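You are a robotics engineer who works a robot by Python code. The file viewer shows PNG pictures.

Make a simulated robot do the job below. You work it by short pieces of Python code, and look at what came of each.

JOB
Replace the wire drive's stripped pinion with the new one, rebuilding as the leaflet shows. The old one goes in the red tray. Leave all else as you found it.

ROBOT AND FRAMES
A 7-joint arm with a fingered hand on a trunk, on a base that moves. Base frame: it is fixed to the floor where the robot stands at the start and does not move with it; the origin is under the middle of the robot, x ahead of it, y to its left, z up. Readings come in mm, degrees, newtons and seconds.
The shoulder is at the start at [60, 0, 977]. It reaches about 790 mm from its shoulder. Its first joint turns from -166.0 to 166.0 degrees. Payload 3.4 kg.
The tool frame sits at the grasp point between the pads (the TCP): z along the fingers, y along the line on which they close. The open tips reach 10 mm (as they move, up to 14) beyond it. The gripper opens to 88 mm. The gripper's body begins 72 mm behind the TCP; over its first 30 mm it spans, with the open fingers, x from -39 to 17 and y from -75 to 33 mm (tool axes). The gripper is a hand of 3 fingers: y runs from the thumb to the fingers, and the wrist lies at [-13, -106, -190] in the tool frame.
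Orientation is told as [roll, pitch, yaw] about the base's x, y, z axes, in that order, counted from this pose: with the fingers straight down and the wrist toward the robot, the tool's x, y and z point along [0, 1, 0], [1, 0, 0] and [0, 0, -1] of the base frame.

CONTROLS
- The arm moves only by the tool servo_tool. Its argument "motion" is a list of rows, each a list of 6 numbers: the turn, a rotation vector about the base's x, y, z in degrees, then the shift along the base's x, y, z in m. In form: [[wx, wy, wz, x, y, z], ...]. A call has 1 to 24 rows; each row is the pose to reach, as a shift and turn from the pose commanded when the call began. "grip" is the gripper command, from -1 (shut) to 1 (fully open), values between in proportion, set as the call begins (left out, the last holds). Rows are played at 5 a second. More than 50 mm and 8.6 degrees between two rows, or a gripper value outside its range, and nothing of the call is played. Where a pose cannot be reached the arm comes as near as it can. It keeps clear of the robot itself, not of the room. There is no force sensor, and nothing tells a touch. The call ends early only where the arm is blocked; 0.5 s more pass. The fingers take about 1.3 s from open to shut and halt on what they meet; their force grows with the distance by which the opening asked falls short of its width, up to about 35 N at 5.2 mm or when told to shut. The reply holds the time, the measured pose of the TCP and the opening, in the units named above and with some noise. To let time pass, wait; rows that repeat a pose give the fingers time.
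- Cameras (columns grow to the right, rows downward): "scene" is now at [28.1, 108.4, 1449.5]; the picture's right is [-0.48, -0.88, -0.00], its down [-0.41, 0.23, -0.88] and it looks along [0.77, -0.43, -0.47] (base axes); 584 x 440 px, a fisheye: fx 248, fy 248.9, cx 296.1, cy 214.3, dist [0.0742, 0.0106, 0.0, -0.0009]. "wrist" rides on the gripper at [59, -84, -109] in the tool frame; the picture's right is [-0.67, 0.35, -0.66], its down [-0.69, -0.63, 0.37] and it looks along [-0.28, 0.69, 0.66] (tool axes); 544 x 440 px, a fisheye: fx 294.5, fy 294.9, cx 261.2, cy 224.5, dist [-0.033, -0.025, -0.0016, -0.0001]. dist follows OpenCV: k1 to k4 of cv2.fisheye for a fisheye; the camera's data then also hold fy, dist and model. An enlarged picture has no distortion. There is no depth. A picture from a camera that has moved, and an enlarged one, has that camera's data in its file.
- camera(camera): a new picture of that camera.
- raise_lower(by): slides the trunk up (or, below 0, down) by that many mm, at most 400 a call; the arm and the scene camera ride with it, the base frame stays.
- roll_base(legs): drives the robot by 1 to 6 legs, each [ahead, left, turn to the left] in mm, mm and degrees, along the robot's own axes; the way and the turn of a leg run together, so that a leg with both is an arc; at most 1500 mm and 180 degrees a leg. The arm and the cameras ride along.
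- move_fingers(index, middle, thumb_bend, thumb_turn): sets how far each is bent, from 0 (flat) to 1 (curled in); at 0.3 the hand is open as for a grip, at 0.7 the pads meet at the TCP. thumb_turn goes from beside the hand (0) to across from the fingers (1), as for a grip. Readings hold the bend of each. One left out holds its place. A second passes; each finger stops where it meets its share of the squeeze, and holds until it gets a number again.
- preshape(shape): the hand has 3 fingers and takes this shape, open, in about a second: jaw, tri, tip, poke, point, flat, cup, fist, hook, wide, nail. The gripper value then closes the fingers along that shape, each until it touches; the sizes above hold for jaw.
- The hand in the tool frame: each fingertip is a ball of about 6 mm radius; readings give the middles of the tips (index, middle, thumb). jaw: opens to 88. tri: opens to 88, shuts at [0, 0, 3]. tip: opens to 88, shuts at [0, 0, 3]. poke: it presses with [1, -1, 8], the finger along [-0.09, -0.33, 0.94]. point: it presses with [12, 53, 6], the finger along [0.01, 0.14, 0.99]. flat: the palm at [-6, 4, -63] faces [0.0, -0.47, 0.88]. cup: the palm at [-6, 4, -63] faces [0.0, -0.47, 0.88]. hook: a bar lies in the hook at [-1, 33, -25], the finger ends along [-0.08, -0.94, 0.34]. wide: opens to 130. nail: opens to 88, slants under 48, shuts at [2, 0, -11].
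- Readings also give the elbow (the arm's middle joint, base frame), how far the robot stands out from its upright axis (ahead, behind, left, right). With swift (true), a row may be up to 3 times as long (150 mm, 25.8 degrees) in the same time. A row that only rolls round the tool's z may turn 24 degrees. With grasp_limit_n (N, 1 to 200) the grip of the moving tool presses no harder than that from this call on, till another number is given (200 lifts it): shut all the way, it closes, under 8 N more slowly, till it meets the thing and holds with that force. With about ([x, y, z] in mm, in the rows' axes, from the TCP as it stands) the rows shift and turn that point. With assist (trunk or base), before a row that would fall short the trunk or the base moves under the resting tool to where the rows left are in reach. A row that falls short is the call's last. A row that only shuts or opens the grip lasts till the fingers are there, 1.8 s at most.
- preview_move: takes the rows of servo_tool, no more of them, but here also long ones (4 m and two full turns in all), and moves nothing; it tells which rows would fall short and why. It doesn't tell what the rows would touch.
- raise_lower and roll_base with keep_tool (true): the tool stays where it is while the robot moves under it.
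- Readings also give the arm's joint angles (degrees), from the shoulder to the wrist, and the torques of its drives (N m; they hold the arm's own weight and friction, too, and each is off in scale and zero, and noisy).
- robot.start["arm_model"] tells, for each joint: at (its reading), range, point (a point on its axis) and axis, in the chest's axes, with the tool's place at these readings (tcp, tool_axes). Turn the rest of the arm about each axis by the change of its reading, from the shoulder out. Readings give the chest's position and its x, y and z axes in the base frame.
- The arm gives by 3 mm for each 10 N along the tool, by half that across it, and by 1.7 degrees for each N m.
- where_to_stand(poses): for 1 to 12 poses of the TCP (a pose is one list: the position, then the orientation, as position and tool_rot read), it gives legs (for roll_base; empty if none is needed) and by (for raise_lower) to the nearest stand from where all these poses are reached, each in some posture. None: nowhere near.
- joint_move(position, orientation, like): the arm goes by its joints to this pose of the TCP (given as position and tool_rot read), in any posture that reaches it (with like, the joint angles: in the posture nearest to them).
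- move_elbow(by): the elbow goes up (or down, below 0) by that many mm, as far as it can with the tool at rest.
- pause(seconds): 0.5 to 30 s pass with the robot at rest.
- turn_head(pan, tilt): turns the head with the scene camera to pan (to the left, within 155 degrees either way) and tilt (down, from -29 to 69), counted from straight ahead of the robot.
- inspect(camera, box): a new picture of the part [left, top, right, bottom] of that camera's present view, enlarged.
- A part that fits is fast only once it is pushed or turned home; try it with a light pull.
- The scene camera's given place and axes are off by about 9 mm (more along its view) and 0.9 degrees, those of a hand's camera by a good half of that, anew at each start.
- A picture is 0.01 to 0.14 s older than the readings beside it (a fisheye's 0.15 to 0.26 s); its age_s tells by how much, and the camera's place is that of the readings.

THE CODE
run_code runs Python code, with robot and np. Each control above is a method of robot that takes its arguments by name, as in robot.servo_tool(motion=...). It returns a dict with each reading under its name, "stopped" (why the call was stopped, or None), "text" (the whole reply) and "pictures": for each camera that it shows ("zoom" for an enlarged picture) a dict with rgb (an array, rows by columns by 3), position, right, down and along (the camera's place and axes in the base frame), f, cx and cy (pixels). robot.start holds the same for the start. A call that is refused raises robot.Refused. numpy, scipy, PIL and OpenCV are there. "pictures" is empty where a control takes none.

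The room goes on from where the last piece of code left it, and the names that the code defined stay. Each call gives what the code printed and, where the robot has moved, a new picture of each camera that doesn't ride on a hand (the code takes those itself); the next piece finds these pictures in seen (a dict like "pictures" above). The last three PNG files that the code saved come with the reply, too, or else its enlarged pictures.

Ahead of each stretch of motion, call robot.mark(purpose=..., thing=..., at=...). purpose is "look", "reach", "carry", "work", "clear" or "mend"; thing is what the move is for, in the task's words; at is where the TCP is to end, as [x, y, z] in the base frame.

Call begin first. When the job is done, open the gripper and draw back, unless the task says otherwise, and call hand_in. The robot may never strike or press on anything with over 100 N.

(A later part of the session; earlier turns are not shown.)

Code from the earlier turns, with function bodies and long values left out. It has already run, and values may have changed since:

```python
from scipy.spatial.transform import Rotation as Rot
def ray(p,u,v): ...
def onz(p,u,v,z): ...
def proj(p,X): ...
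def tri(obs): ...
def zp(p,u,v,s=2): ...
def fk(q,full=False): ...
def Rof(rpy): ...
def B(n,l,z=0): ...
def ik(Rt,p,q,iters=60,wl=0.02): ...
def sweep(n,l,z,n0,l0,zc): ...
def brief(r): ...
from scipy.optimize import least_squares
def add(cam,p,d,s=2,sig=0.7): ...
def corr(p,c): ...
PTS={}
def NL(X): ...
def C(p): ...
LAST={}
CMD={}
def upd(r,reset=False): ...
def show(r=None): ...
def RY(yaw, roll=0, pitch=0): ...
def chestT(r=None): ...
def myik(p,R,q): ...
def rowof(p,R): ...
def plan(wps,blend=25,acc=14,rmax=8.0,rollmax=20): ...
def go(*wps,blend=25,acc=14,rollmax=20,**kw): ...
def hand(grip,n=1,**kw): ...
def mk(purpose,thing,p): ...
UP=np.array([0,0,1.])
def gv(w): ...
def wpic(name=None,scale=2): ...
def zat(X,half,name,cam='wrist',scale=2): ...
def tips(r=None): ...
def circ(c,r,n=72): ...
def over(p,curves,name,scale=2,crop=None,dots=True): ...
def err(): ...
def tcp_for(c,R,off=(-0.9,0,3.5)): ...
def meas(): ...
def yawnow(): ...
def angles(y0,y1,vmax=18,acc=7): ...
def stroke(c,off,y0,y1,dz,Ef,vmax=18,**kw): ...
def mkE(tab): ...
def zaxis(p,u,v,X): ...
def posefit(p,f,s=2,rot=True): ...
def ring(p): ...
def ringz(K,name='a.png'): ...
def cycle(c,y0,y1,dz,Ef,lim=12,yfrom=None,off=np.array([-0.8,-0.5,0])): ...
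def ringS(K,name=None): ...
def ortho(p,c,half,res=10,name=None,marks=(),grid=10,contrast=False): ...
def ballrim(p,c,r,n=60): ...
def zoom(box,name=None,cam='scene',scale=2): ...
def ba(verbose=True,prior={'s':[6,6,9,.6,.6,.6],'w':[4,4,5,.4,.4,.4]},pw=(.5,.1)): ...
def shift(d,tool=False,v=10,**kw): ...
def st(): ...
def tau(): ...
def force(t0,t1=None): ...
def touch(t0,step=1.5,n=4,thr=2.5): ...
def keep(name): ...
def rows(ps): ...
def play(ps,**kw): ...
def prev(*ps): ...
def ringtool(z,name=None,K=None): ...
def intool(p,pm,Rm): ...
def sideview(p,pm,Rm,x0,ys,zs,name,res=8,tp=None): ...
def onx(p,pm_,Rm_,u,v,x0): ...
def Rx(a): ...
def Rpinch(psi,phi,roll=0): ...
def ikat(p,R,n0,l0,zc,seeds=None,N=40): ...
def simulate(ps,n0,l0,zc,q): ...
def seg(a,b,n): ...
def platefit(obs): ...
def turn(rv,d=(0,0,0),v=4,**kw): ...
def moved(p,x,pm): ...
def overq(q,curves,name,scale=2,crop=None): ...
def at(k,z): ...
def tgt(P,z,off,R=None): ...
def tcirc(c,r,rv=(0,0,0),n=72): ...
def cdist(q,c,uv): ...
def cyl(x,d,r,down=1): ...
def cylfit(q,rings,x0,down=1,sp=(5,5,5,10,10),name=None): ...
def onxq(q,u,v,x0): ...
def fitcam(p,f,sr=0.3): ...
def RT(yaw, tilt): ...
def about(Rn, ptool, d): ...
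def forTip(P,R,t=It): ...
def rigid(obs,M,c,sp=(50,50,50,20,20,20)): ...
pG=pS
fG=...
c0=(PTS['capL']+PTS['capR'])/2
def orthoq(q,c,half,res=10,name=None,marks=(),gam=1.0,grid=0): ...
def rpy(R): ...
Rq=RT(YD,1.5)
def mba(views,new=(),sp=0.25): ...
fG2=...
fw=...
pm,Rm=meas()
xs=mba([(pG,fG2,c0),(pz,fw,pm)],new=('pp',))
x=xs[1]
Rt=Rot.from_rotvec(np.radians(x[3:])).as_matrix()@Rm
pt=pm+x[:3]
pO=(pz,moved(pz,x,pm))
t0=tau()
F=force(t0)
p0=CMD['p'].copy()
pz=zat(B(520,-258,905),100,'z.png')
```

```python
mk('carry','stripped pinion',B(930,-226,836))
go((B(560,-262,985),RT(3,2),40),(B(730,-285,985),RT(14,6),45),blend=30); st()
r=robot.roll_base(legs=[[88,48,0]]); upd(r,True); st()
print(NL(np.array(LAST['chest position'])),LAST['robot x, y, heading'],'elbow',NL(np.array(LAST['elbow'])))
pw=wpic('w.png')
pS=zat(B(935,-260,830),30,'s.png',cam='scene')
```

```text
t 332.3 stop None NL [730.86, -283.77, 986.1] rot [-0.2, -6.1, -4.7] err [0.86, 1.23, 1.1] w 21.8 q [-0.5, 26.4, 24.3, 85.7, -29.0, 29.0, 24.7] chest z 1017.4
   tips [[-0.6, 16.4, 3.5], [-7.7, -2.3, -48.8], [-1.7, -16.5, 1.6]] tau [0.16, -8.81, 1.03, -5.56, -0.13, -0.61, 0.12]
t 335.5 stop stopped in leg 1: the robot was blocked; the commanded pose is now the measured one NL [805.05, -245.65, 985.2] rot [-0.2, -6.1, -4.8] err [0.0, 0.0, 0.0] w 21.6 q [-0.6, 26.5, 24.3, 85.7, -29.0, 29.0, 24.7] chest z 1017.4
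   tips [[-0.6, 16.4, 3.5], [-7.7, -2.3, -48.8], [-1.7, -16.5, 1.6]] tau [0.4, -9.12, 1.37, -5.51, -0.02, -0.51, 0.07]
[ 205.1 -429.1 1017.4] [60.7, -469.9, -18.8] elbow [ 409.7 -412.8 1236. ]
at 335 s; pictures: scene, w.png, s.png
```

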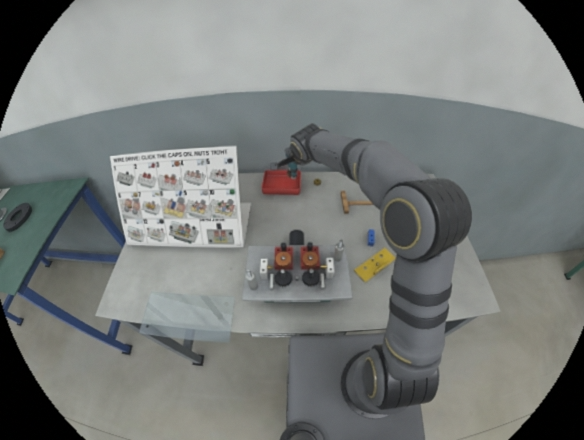

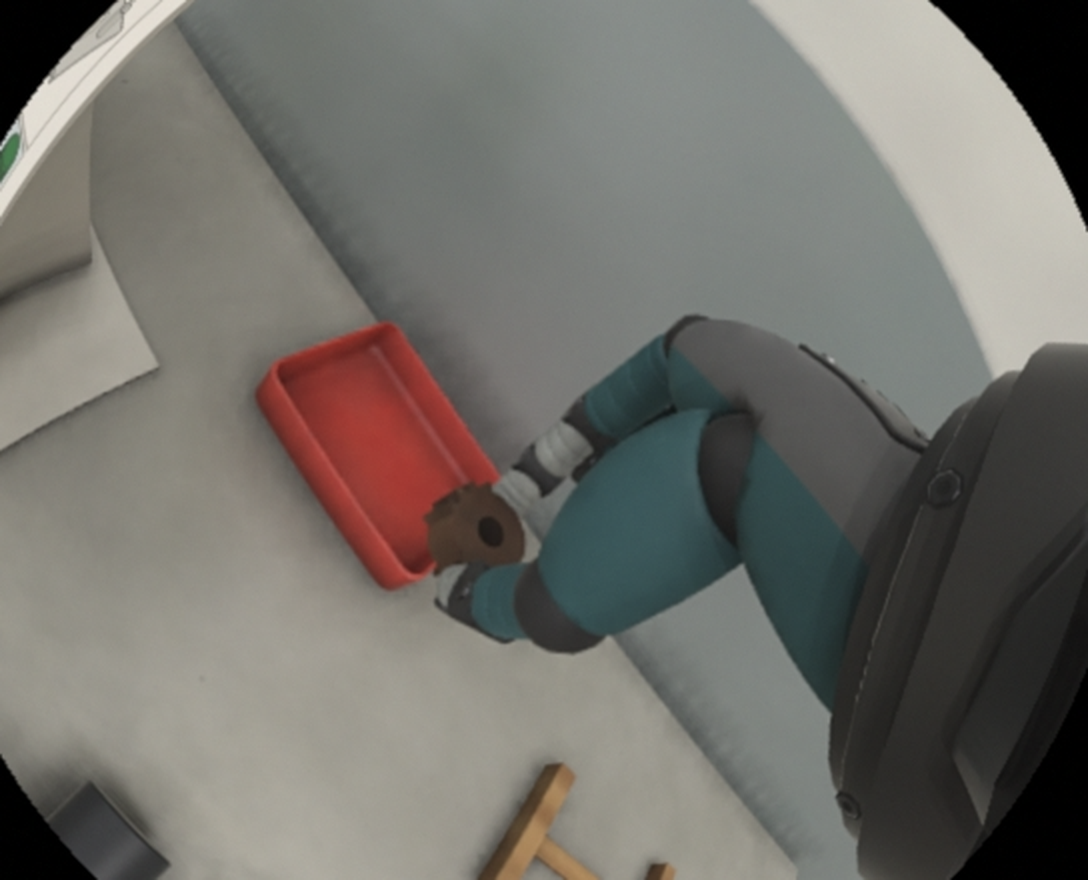

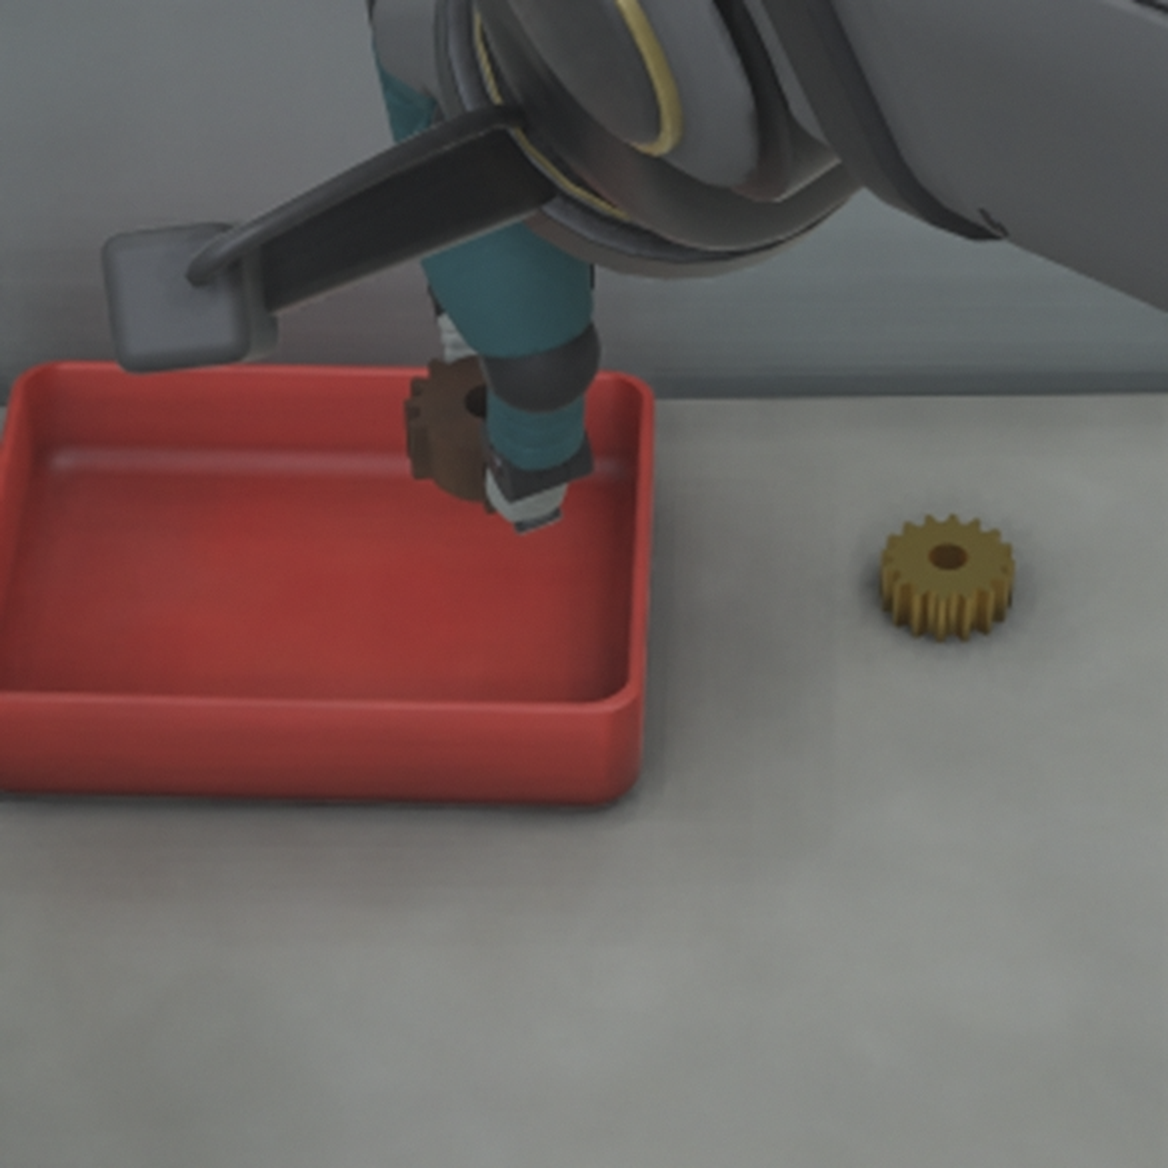

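```python
print(LAST['text'][:400])
pD3=zat(B(525,-258,900),24,'d.png',cam='scene')
over(pD3,[np.array([PTS[k] for k in ('wL1','wL2','wR1','wR2','rLL','rRL','rRR','shL','shR','pL','pR','pp','s1','s2')])],'d.png')
for tl in (3,4,5,6):
    yw=np.degrees(np.arctan2(-334.6+429,949.8-265))+6
    q,e=simulate([(B(949.8,-334.6,829),RT(yw,tl))]*3,205.1,-429.1,1017.4,np.array([0,60,0,40,0,60,0.]))[-1]; print(tl,round(yw),np.round(q),round(e,2))
    prev((B(949.8,-334.6,829),RT(yw,tl)))
prev((B(930,-228,900),RT(20,12)),(B(930,-228,836),RT(20,12)))
qs=C(pS); print('pinion',NL(onz(*zp(qs,947,556),830.8)),'tray',[NL(onz(*zp(qs,u,v),846)) for u,v in ((640,705),(653,380),(300,703),(300,366))])
```

```text
clock: 335.5
position: [687.2, -486.0, 985.2]
tool_rot: [-0.2, -6.1, -4.8]
width: 21.6
shape: tip
bend: [0.61, 1.0, 0.6, 1.0]
fingertips: [[-0.6, 16.4, 3.5], [-7.7, -2.3, -48.8], [-1.7, -16.5, 1.6]]
joint angles: [-0.6, 26.5, 24.3, 85.7, -29.0, 29.0, 24.7]
joint torques: [0.4, -9.12, 1.37, -5.51, -0.02, -0.51, 0.07]
elbow: [259.4, -520.6, 1236.0]
trunk travel left (down, up): [-490.0, 100.0]
robot
3 14 [ -5.  84.   6.  11.   1.  45. -11.] 1.9
every row is in reach
4 14 [ -4.  79.   6.  22.   1.  39. -12.] 0.0
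every row is in reach
5 14 [ -4.  76.   7.  28.   2.  35. -12.] 0.0
every row is in reach
6 14 [ -3.  74.   7.  33.   2.  32. -12.] 0.0
every row is in reach
every row is in reach
pinion [ 946.2 -336.8  830.8] tray [array([ 882.8, -270.5,  846. ]), array([ 987.5, -274. ,  846. ]), array([ 883.8, -201.5,  846. ]), array([ 993. , -196.5,  846. ])]
at 335 s; pictures: scene, d.png
```

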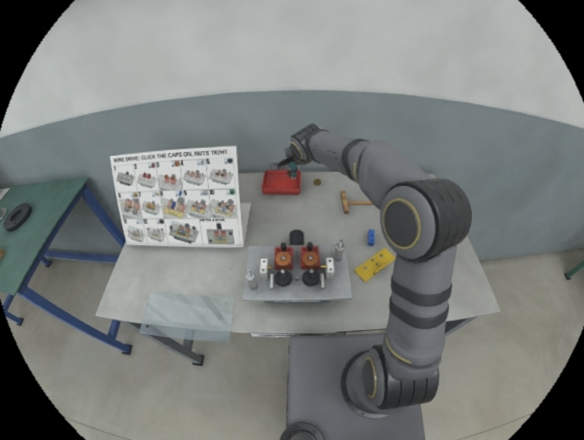

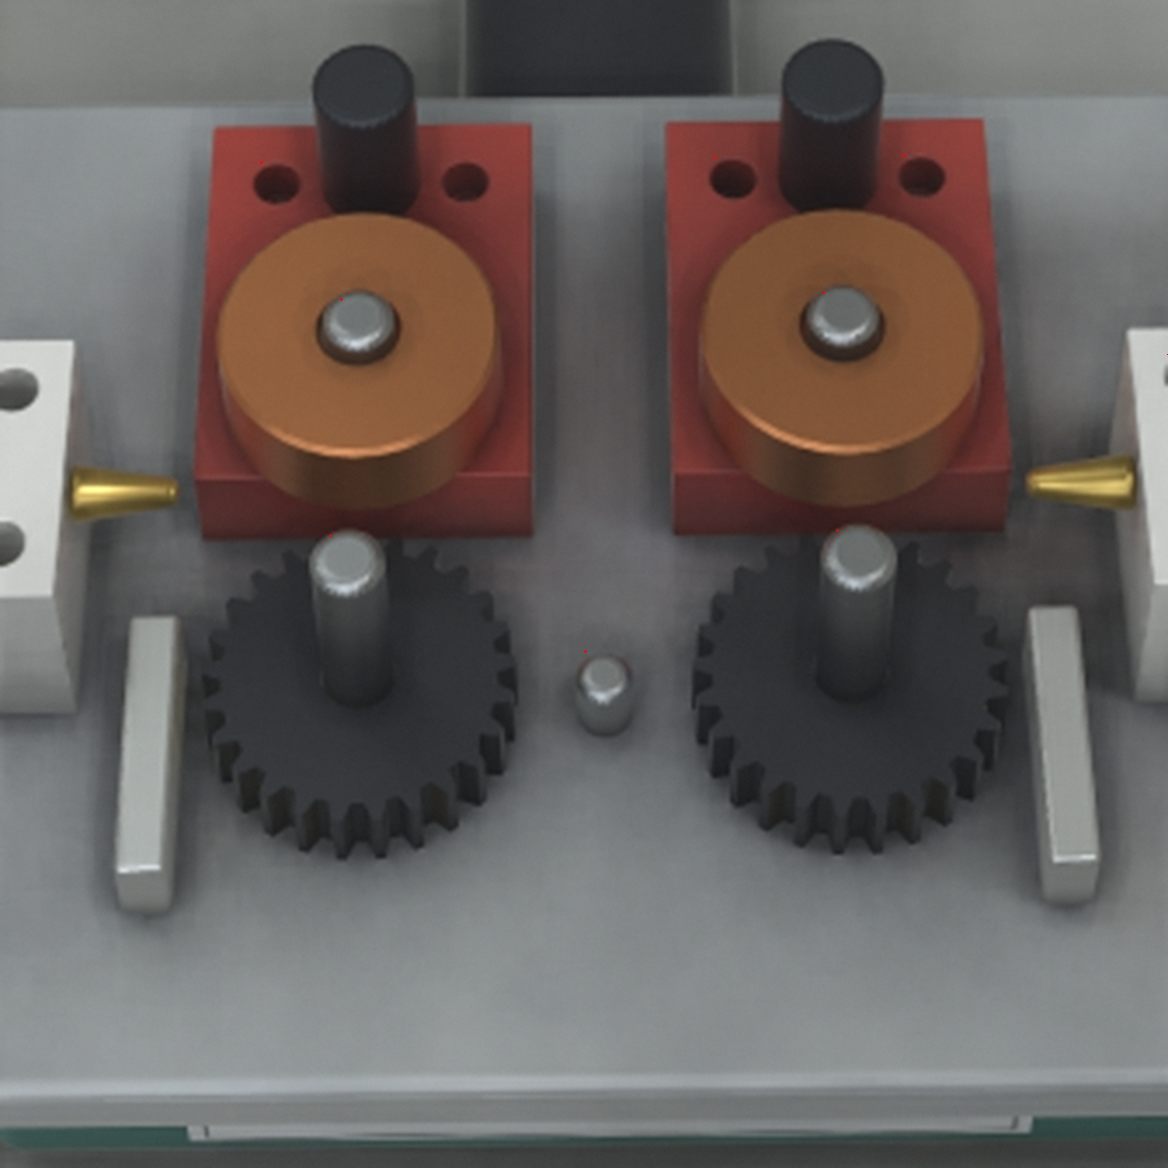

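```python
Rt_=RT(18,9); Pt=B(929,-230,838)
mk('carry','stripped pinion',Pt)
go((B(925,-230,915),Rt_,40),(B(929,-230,875),Rt_,25),blend=25); st()
el=NL(np.array(LAST['elbow'])); print('elbow',el)
assert el[2]>1060
go((Pt,Rt_,14)); st(); print('elbow',NL(np.array(LAST['elbow'])))
t0=tau()
pz=zat(meas()[0],110,'z.png')
pS=zat(B(935,-260,830),30,'s.png',cam='scene')
```

```text
t 337.8 stop None NL [927.84, -230.31, 874.0] rot [-0.1, -8.9, -0.2] err [-1.16, -0.31, -1.0] w 21.3 q [-5.9, 66.0, 25.3, 42.1, -30.6, 29.6, 9.1] chest z 1017.4
   tips [[-0.6, 16.4, 3.5], [-7.7, -2.3, -48.8], [1.0, -15.6, 2.0]] tau [0.22, -13.1, 1.98, -5.3, 0.08, -0.49, 0.06]
elbow [ 515.3 -389.5 1095.6]
t 339.3 stop None NL [926.99, -230.6, 837.4] rot [-0.1, -8.9, -0.2] err [-2.01, -0.6, -0.6] w 21.3 q [-6.5, 69.7, 23.7, 42.0, -31.0, 25.8, 9.8] chest z 1017.4
   tips [[-0.6, 16.4, 3.5], [-7.7, -2.3, -48.8], [0.2, -15.6, 2.5]] tau [0.43, -13.22, 1.79, -5.37, 0.01, -0.67, 0.06]
elbow [ 517.4 -388.2 1080.6]
at 339 s; pictures: scene, z.png, s.png
```

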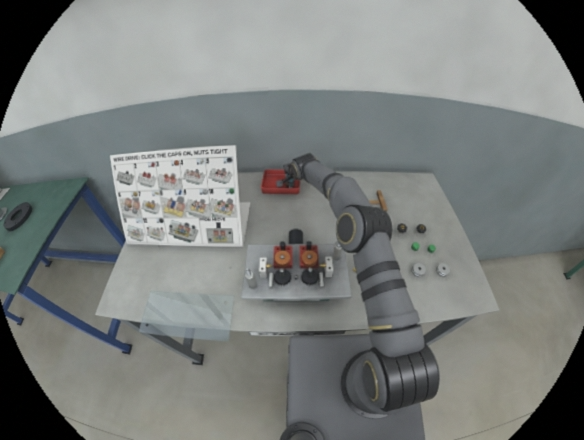

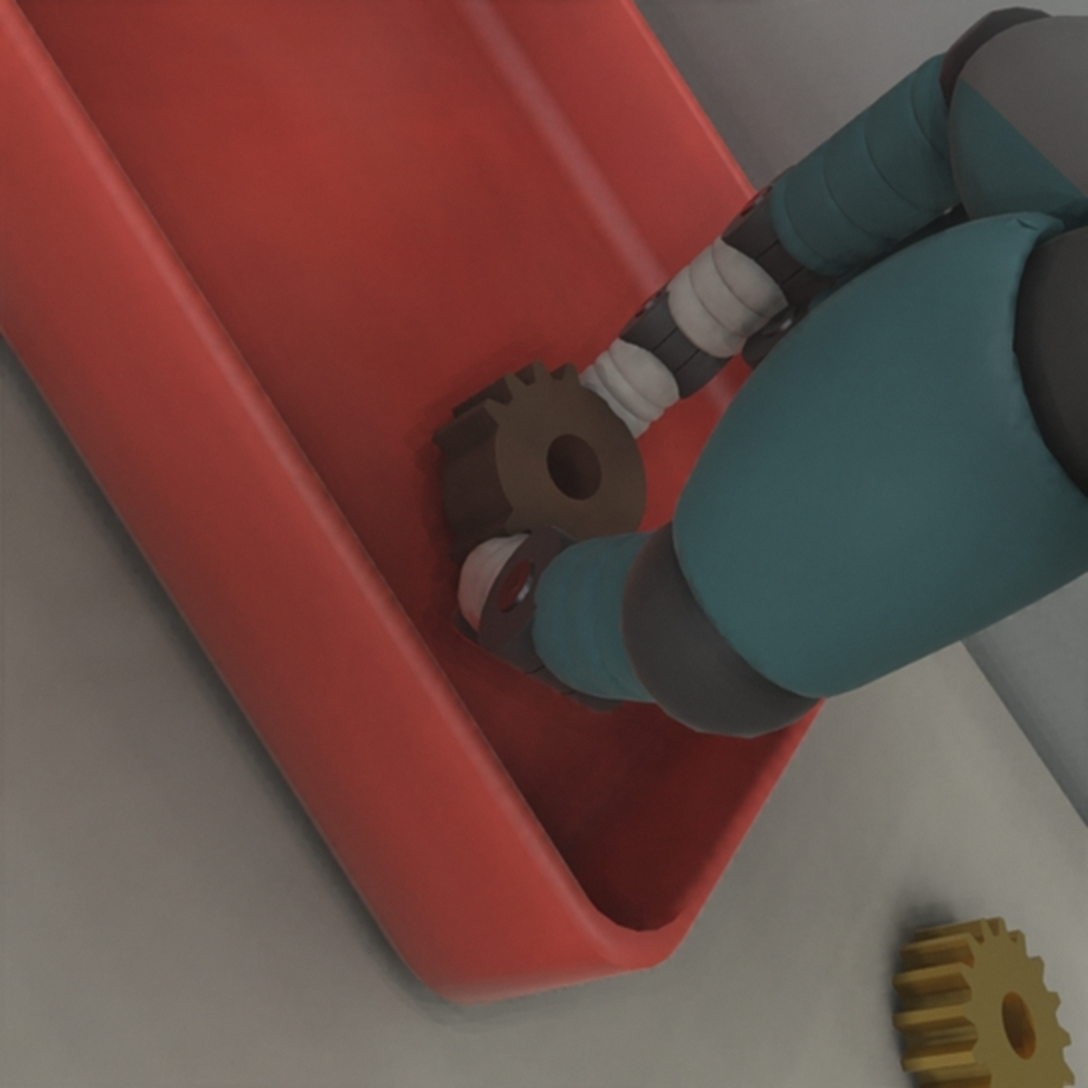

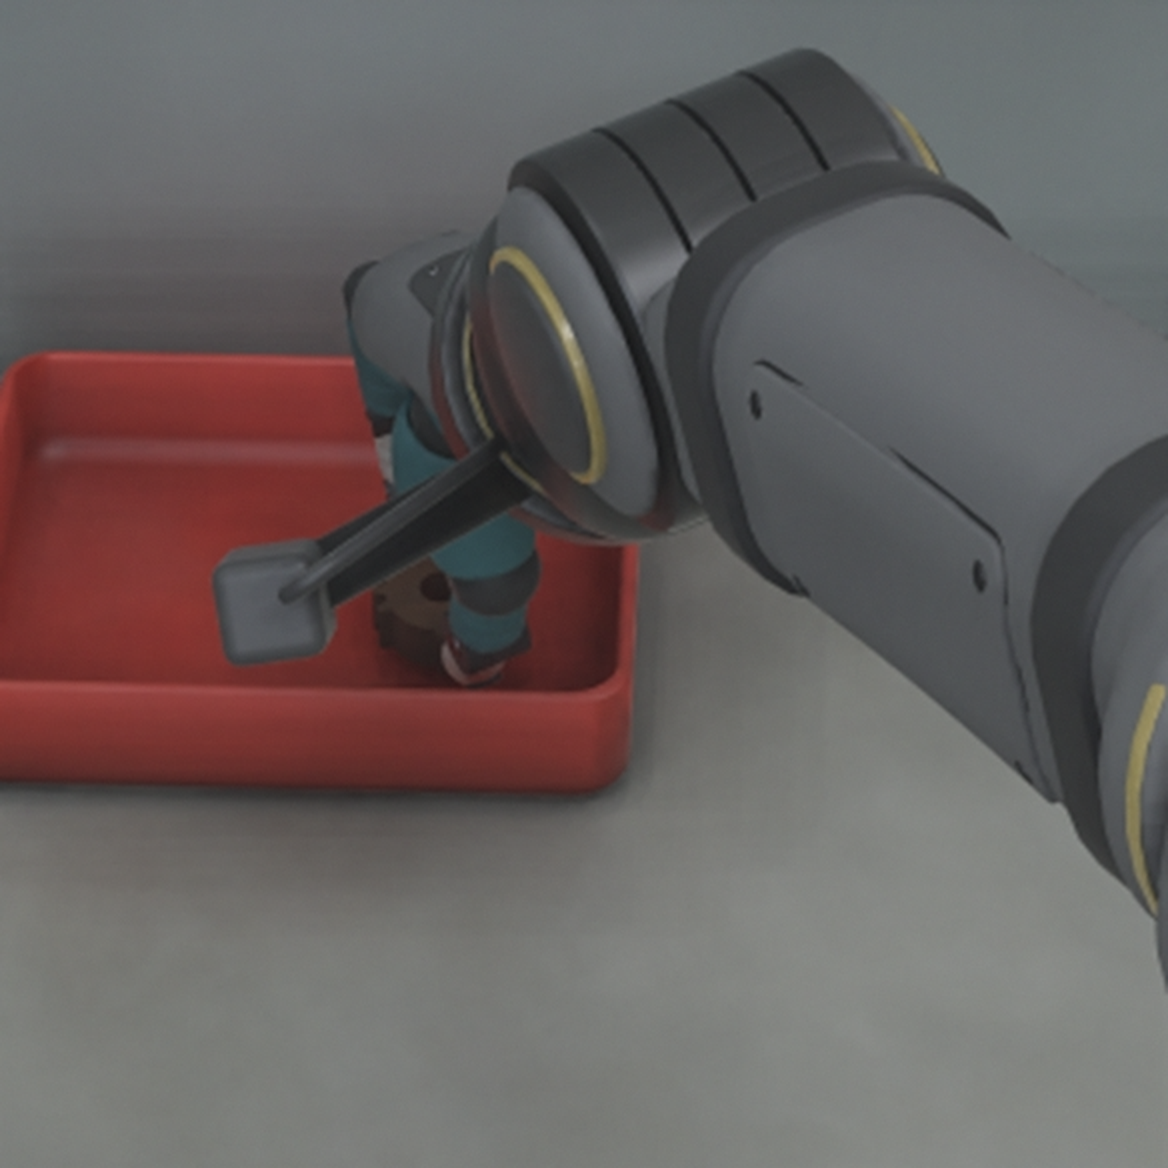

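```python
shift((2,0,-1.5),v=3); print(force(t0)); 
mk('clear','stripped pinion',B(930,-230,885))
hand(gv(32)); st()
p1=zat(meas()[0],110,'a.png')
Rn=RT(14,5.0); Pn=B(946.2,-336.8,829)
p0=CMD['p'].copy()
play(plan([(p0+UP*32,Rt_,15)],25,14))
mk('reach','new pinion',Pn)
go((B(932,-262,895),RT(17,8),30),(B(941,-330,880),RT(14,5.5),30),(Pn+B(0,0,24),Rn,18),blend=20,grip=gv(37)); st(); print('elbow',NL(np.array(LAST['elbow'])))
pz=zat(Pn,70,'z.png')
pS=zat(B(935,-290,830),30,'s.png',cam='scene')
```

```text
[0.4 0.4 0.4]
t 341.5 stop None NL [929.93, -230.25, 837.6] rot [-0.1, -8.9, -0.2] err [-1.07, -0.25, 1.1] w 31.0 q [-6.6, 70.8, 24.2, 40.1, -30.8, 26.6, 9.0] chest z 1017.5
   tips [[-0.2, 19.7, 3.0], [-7.7, -2.3, -48.8], [-1.1, -21.6, 2.1]] tau [0.53, -12.01, 1.53, -4.12, 0.02, -0.02, 0.05]
t 344.8 stop None NL [945.55, -336.42, 852.6] rot [0.0, -4.7, -4.2] err [-0.65, 0.38, -0.4] w 35.9 q [3.0, 72.7, 28.9, 32.6, -25.5, 36.7, -3.7] chest z 1017.5
   tips [[0.0, 23.8, 3.6], [-7.4, -3.6, -40.1], [-0.3, -25.0, 3.0]] tau [-0.02, -13.28, 1.54, -4.63, 0.01, -0.55, 0.11]
elbow [ 522.2 -427.9 1068.9]
at 345 s; pictures: scene, a.png, z.png, s.png
```

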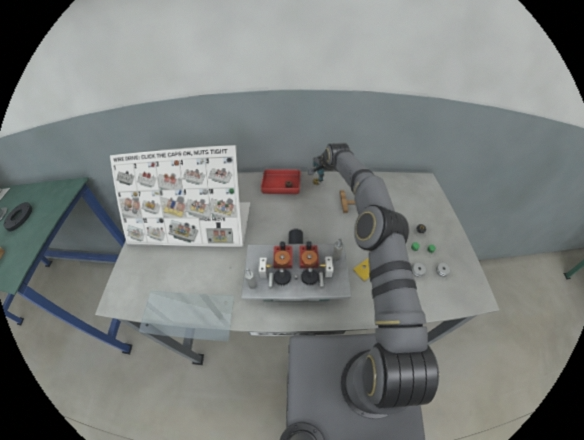

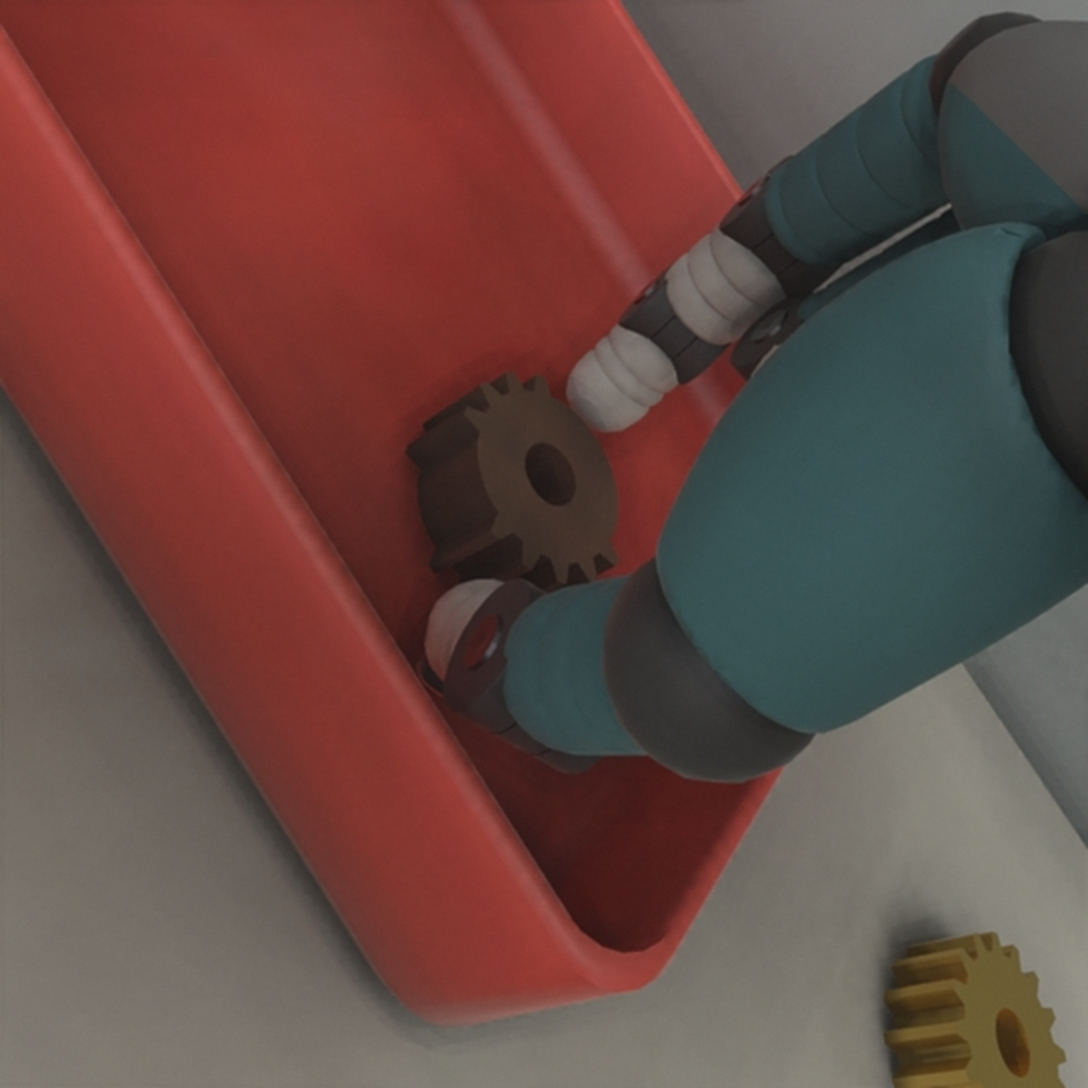

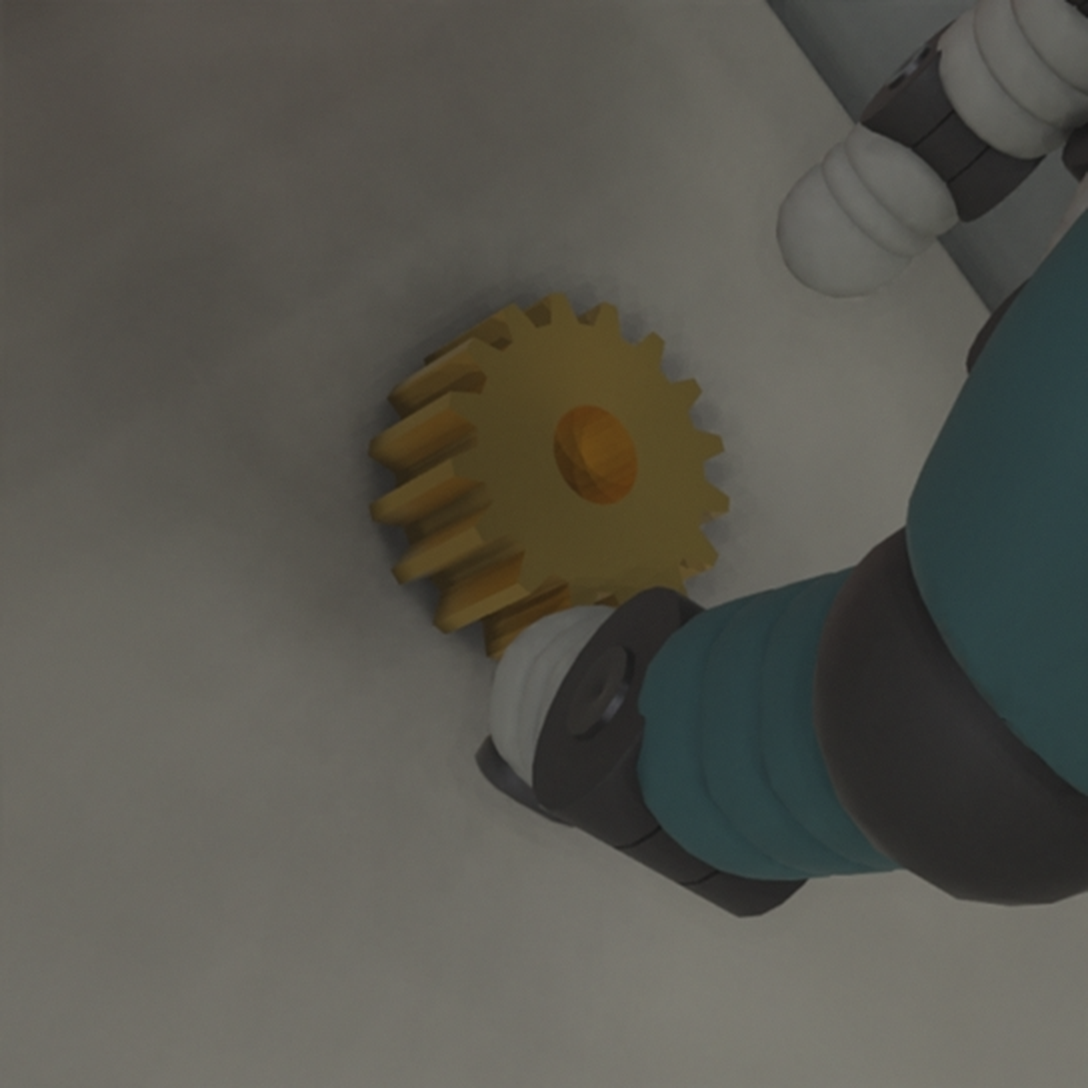

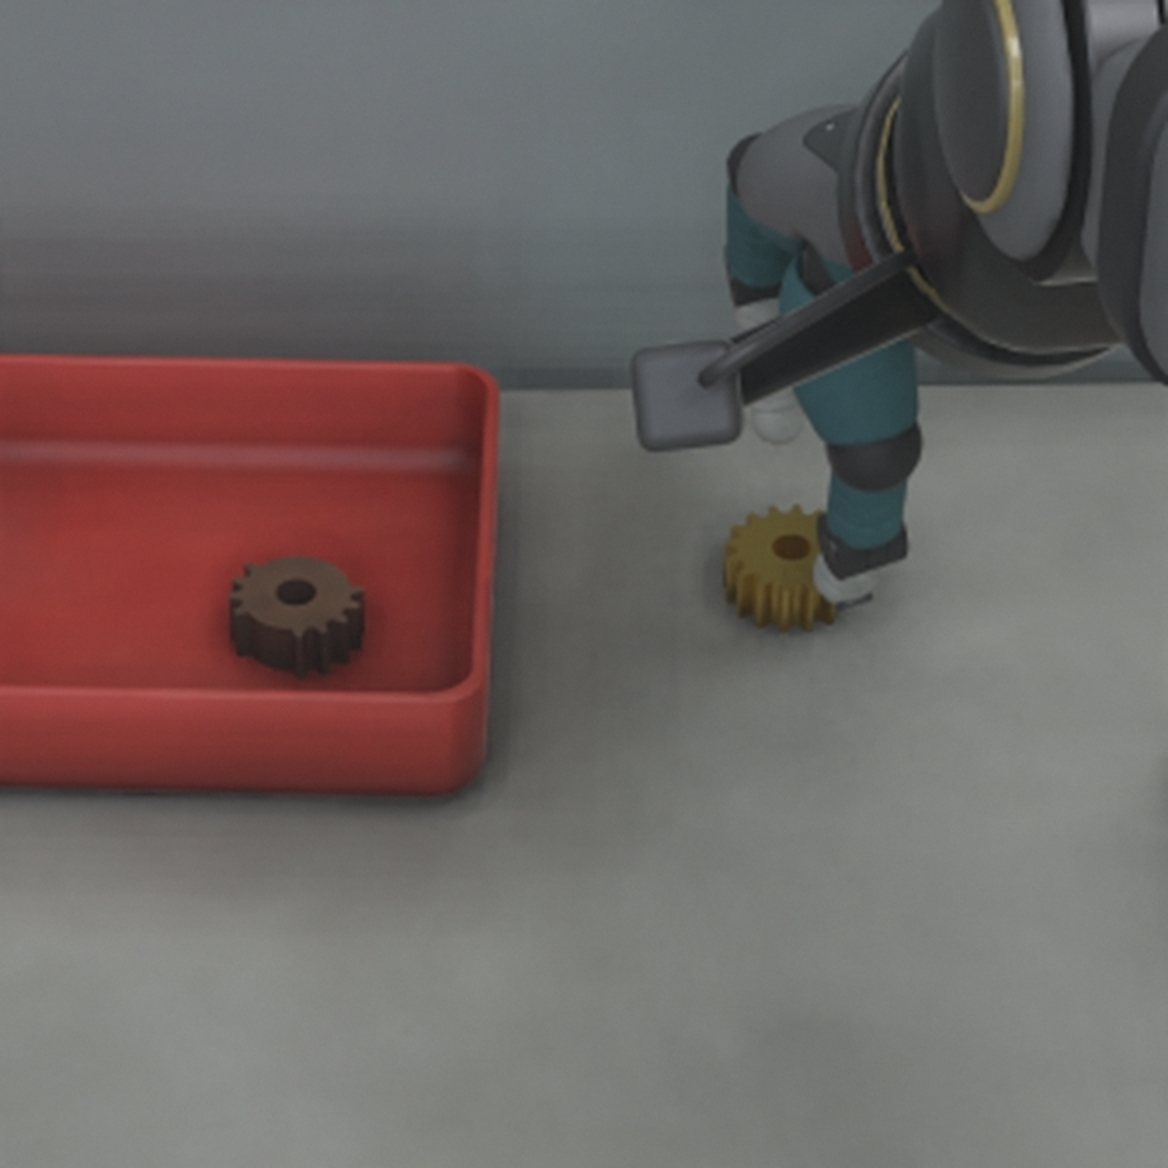

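```python
pm,Rm=meas(); qw=C(pz); qs=C(pS)
T_=tips()
print('tip px',proj(qw,T_[0])*2+.5,proj(qs,T_[0])*2+.5)
Xi=tri([zp(qw,838,237),zp(qs,777,420)]); print('index',NL(Xi[0]),Xi[1],NL(T_[0]))
X=tri([zp(qw,596,455),zp(qs,791,546)]); print('bore',NL(X[0]),X[1])
for z in (829.5,830.5,831.5): 
    Y=onz(*zp(qw,596,455),z); print(z,NL(Y),'tool',Rm.T@(Y-pm))
# size-based: tooth tips on the top face
tt=[(558,294),(610,305),(660,336),(699,385),(724,444),(729,506),(717,560),(513,306),(472,339),(449,395)]
for z in (828,830.5,833):
    P=np.array([onz(*zp(qw,u,v),z) for u,v in tt]); s=least_squares(lambda c:np.linalg.norm(P[:,:2]-c[:2],axis=1)-c[2],np.r_[P[:,:2].mean(0),14]); print(z,NL(np.r_[s.x[:2],z]),s.x[2],np.round(s.fun,2))
tS=[(881,562),(1015,563)]
```

```text
tip px [[850.4 213.4]] [[772.4 416.8]]
index [ 961.3 -330.7  855.4] [0.61, 0.61] [ 968.8 -330.6  851. ]
bore [ 944.1 -333.7  835.6] [0.43, 0.43]
829.5 [ 949.2 -334.5  829.5] tool [ 1.   2.1 23.4]
830.5 [ 948.3 -334.3  830.5] tool [ 1.4  1.4 22.3]
831.5 [ 947.5 -334.1  831.5] tool [ 1.8  0.7 21.2]
828 [ 950.5 -334.8  828. ] 14.653673312226449 [-0.  -0.1  0.1  0.1  0.1 -0.1 -0.1 -0.1  0.   0.1]
830.5 [ 948.3 -334.3  830.5] 14.375046939362578 [-0.  -0.1  0.1  0.1  0.1 -0.1 -0.1 -0.1  0.   0.1]
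833 [ 946.1 -333.8  833. ] 14.096420566504985 [-0.  -0.1  0.1  0.1  0.1 -0.1 -0.1 -0.1  0.   0.1]
at 345 s; pictures: none, as the robot has not moved
```

```python
t0=tau(); p0=CMD['p'].copy(); Rn=RT(14,3.6)
go((p0+B(2.6,2.3,-9),Rn,8),(p0+B(2.6,2.3,-21),Rn,5),blend=2); st(); print(force(t0),'elbow',NL(np.array(LAST['elbow'])))
pz=zat(meas()[0],60,'z.png')
pS=zat(Pn,14,'s.png',cam='scene')
```

```text
t 346.0 stop None NL [948.21, -334.27, 833.1] rot [0.4, -3.7, -4.1] err [-0.59, 0.23, 1.1] w 35.9 q [0.2, 79.7, 29.5, 22.1, -24.9, 40.3, -6.3] chest z 1017.4
   tips [[0.0, 23.8, 3.6], [-7.4, -3.6, -40.1], [-0.3, -25.0, 3.0]] tau [0.8, -14.11, 1.42, -4.56, 0.09, -0.56, 0.08]
[ 0.7  0.6 -0.9] elbow [ 527.9 -415.5 1033. ]
at 346 s; pictures: scene, z.png, s.png
```

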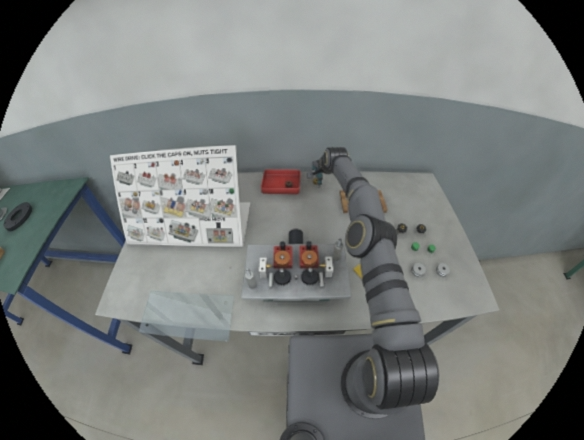

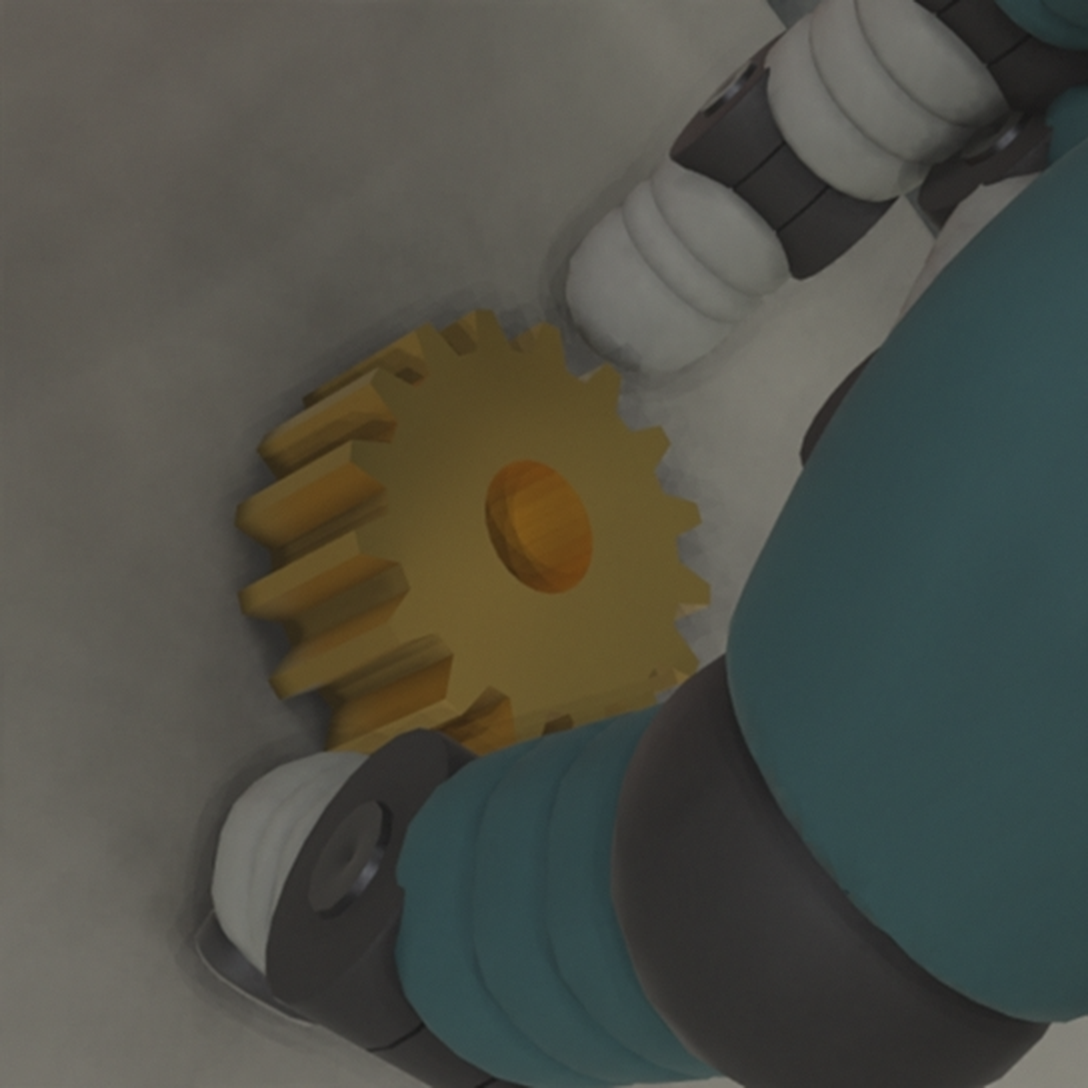

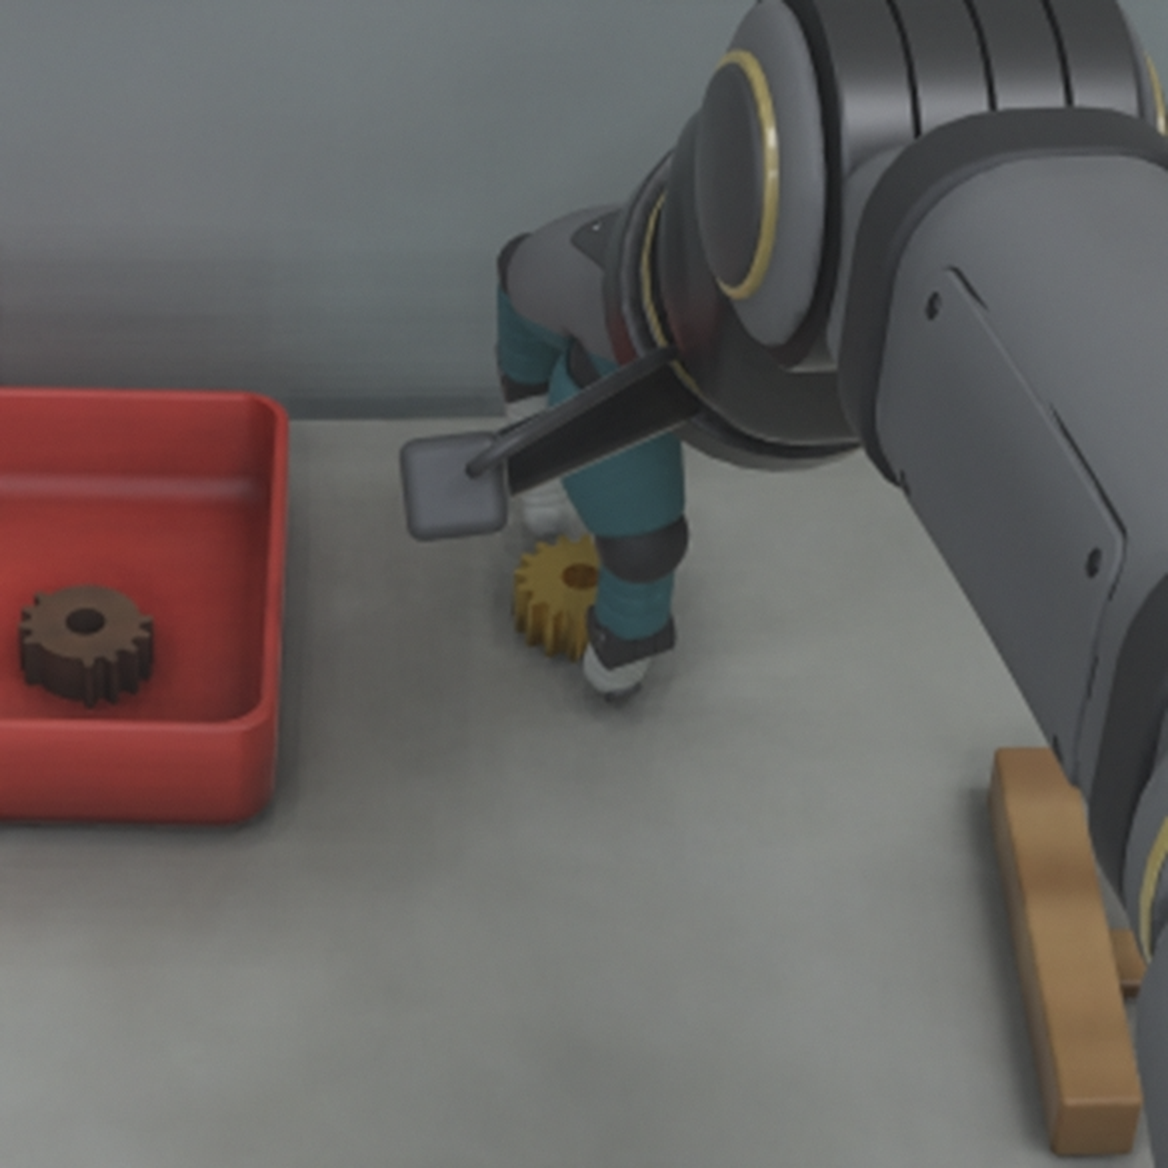

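```python
print([round(float(np.linalg.norm(onz(*zp(pO[1],u,v),890.3)[:2]-PTS['bore'][:2])),2) for u,v in ((549,436),(512,433),(478,449),(453,478))])
pm,Rm=meas(); qw=C(pz)
tt=[(484,310),(552,325),(615,368),(667,433),(700,513),(709,596),(697,668),(424,326),(376,370),(351,443),(356,535),(452,700)]
for z in (829,830.5,832,833.5):
    P=np.array([onz(*zp(qw,u,v),z) for u,v in tt[:11]]); s=least_squares(lambda c:np.linalg.norm(P[:,:2]-c[:2],axis=1)-c[2],np.r_[P[:,:2].mean(0),14]); Y=np.r_[s.x[:2],z]; print(z,NL(Y),round(s.x[2],2),'tool',Rm.T@(Y-pm),np.round(s.fun,2))
print([NL(t) for t in tips()])
```

```text
[14.2, 14.33, 14.32, 14.61]
829 [ 950.5 -334.9  829. ] 14.52 tool [-1.2  1.8  4.2] [-0.1 -0.   0.1  0.1  0.  -0.1  0.  -0.1  0.1  0.1  0. ]
830.5 [ 949.1 -334.6  830.5] 14.32 tool [-0.5  0.6  2.6] [-0.1 -0.   0.1  0.1  0.  -0.1  0.  -0.1  0.1  0.1  0. ]
832 [ 947.6 -334.2  832. ] 14.13 tool [ 0.2 -0.6  1.1] [-0.1 -0.   0.   0.1  0.  -0.1  0.  -0.1  0.1  0.1  0. ]
833.5 [ 946.2 -333.8  833.5] 13.93 tool [ 0.9 -1.8 -0.5] [-0.1 -0.   0.   0.1  0.  -0.1  0.  -0.1  0.1  0.1  0. ]
[array([ 971.5, -328.4,  831. ]), array([ 944.1, -343.2,  872.8]), array([ 924.3, -340.6,  828.5])]
at 346 s; pictures: none, as the robot has not moved
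```

```python
shift((0.8,-0.2,-2.8),v=3); st(); print(force(t0))
hand(gv(17),grasp_limit_n=12); st(); print(force(t0))
keep('new')
p1=zat(meas()[0],60,'a.png')
mk('carry','new pinion',B(519,-258,890))
p0=CMD['p'].copy()
go((p0+B(-1,0,10),Rn,8),(p0+B(-15,0,40),Rn,18),blend=6); st()
pz=zat(meas()[0],60,'z.png')
```

```text
t 347.1 stop None NL [948.91, -335.1, 831.3] rot [0.1, -3.7, -4.1] err [-0.69, -0.4, 2.1] w 36.7 q [-0.2, 80.5, 29.4, 20.7, -24.9, 40.8, -6.6] chest z 1017.5
   tips [[0.0, 23.8, 3.6], [-7.4, -3.6, -40.1], [0.2, -25.0, 2.1]] tau [0.17, -10.49, 0.89, -3.5, 0.01, 0.05, 0.06]
[1.  0.4 3.4]
t 348.8 stop None NL [948.69, -334.75, 831.0] rot [-0.1, -3.6, -4.0] err [-0.91, -0.05, 1.8] w 20.5 q [-0.6, 81.1, 29.3, 19.5, -24.9, 41.5, -6.7] chest z 1017.5
   tips [[-0.1, 13.4, 2.9], [-6.3, -3.2, -45.5], [0.6, -19.3, 1.5]] tau [0.53, -10.95, 0.91, -3.46, -0.05, -0.29, 0.05]
[-0.9  0.4  3.7]
t 350.1 stop None NL [935.19, -334.69, 870.1] rot [-0.2, -3.7, -4.1] err [0.59, 0.01, 0.9] w 20.4 q [3.8, 67.1, 27.6, 39.4, -25.3, 36.7, -1.3] chest z 1017.4
   tips [[-0.1, 13.4, 2.9], [-7.3, -2.4, -48.3], [0.6, -19.3, 1.5]] tau [0.57, -13.73, 2.28, -4.85, 0.15, -0.44, 0.05]
at 350 s; pictures: scene, a.png, z.png
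```

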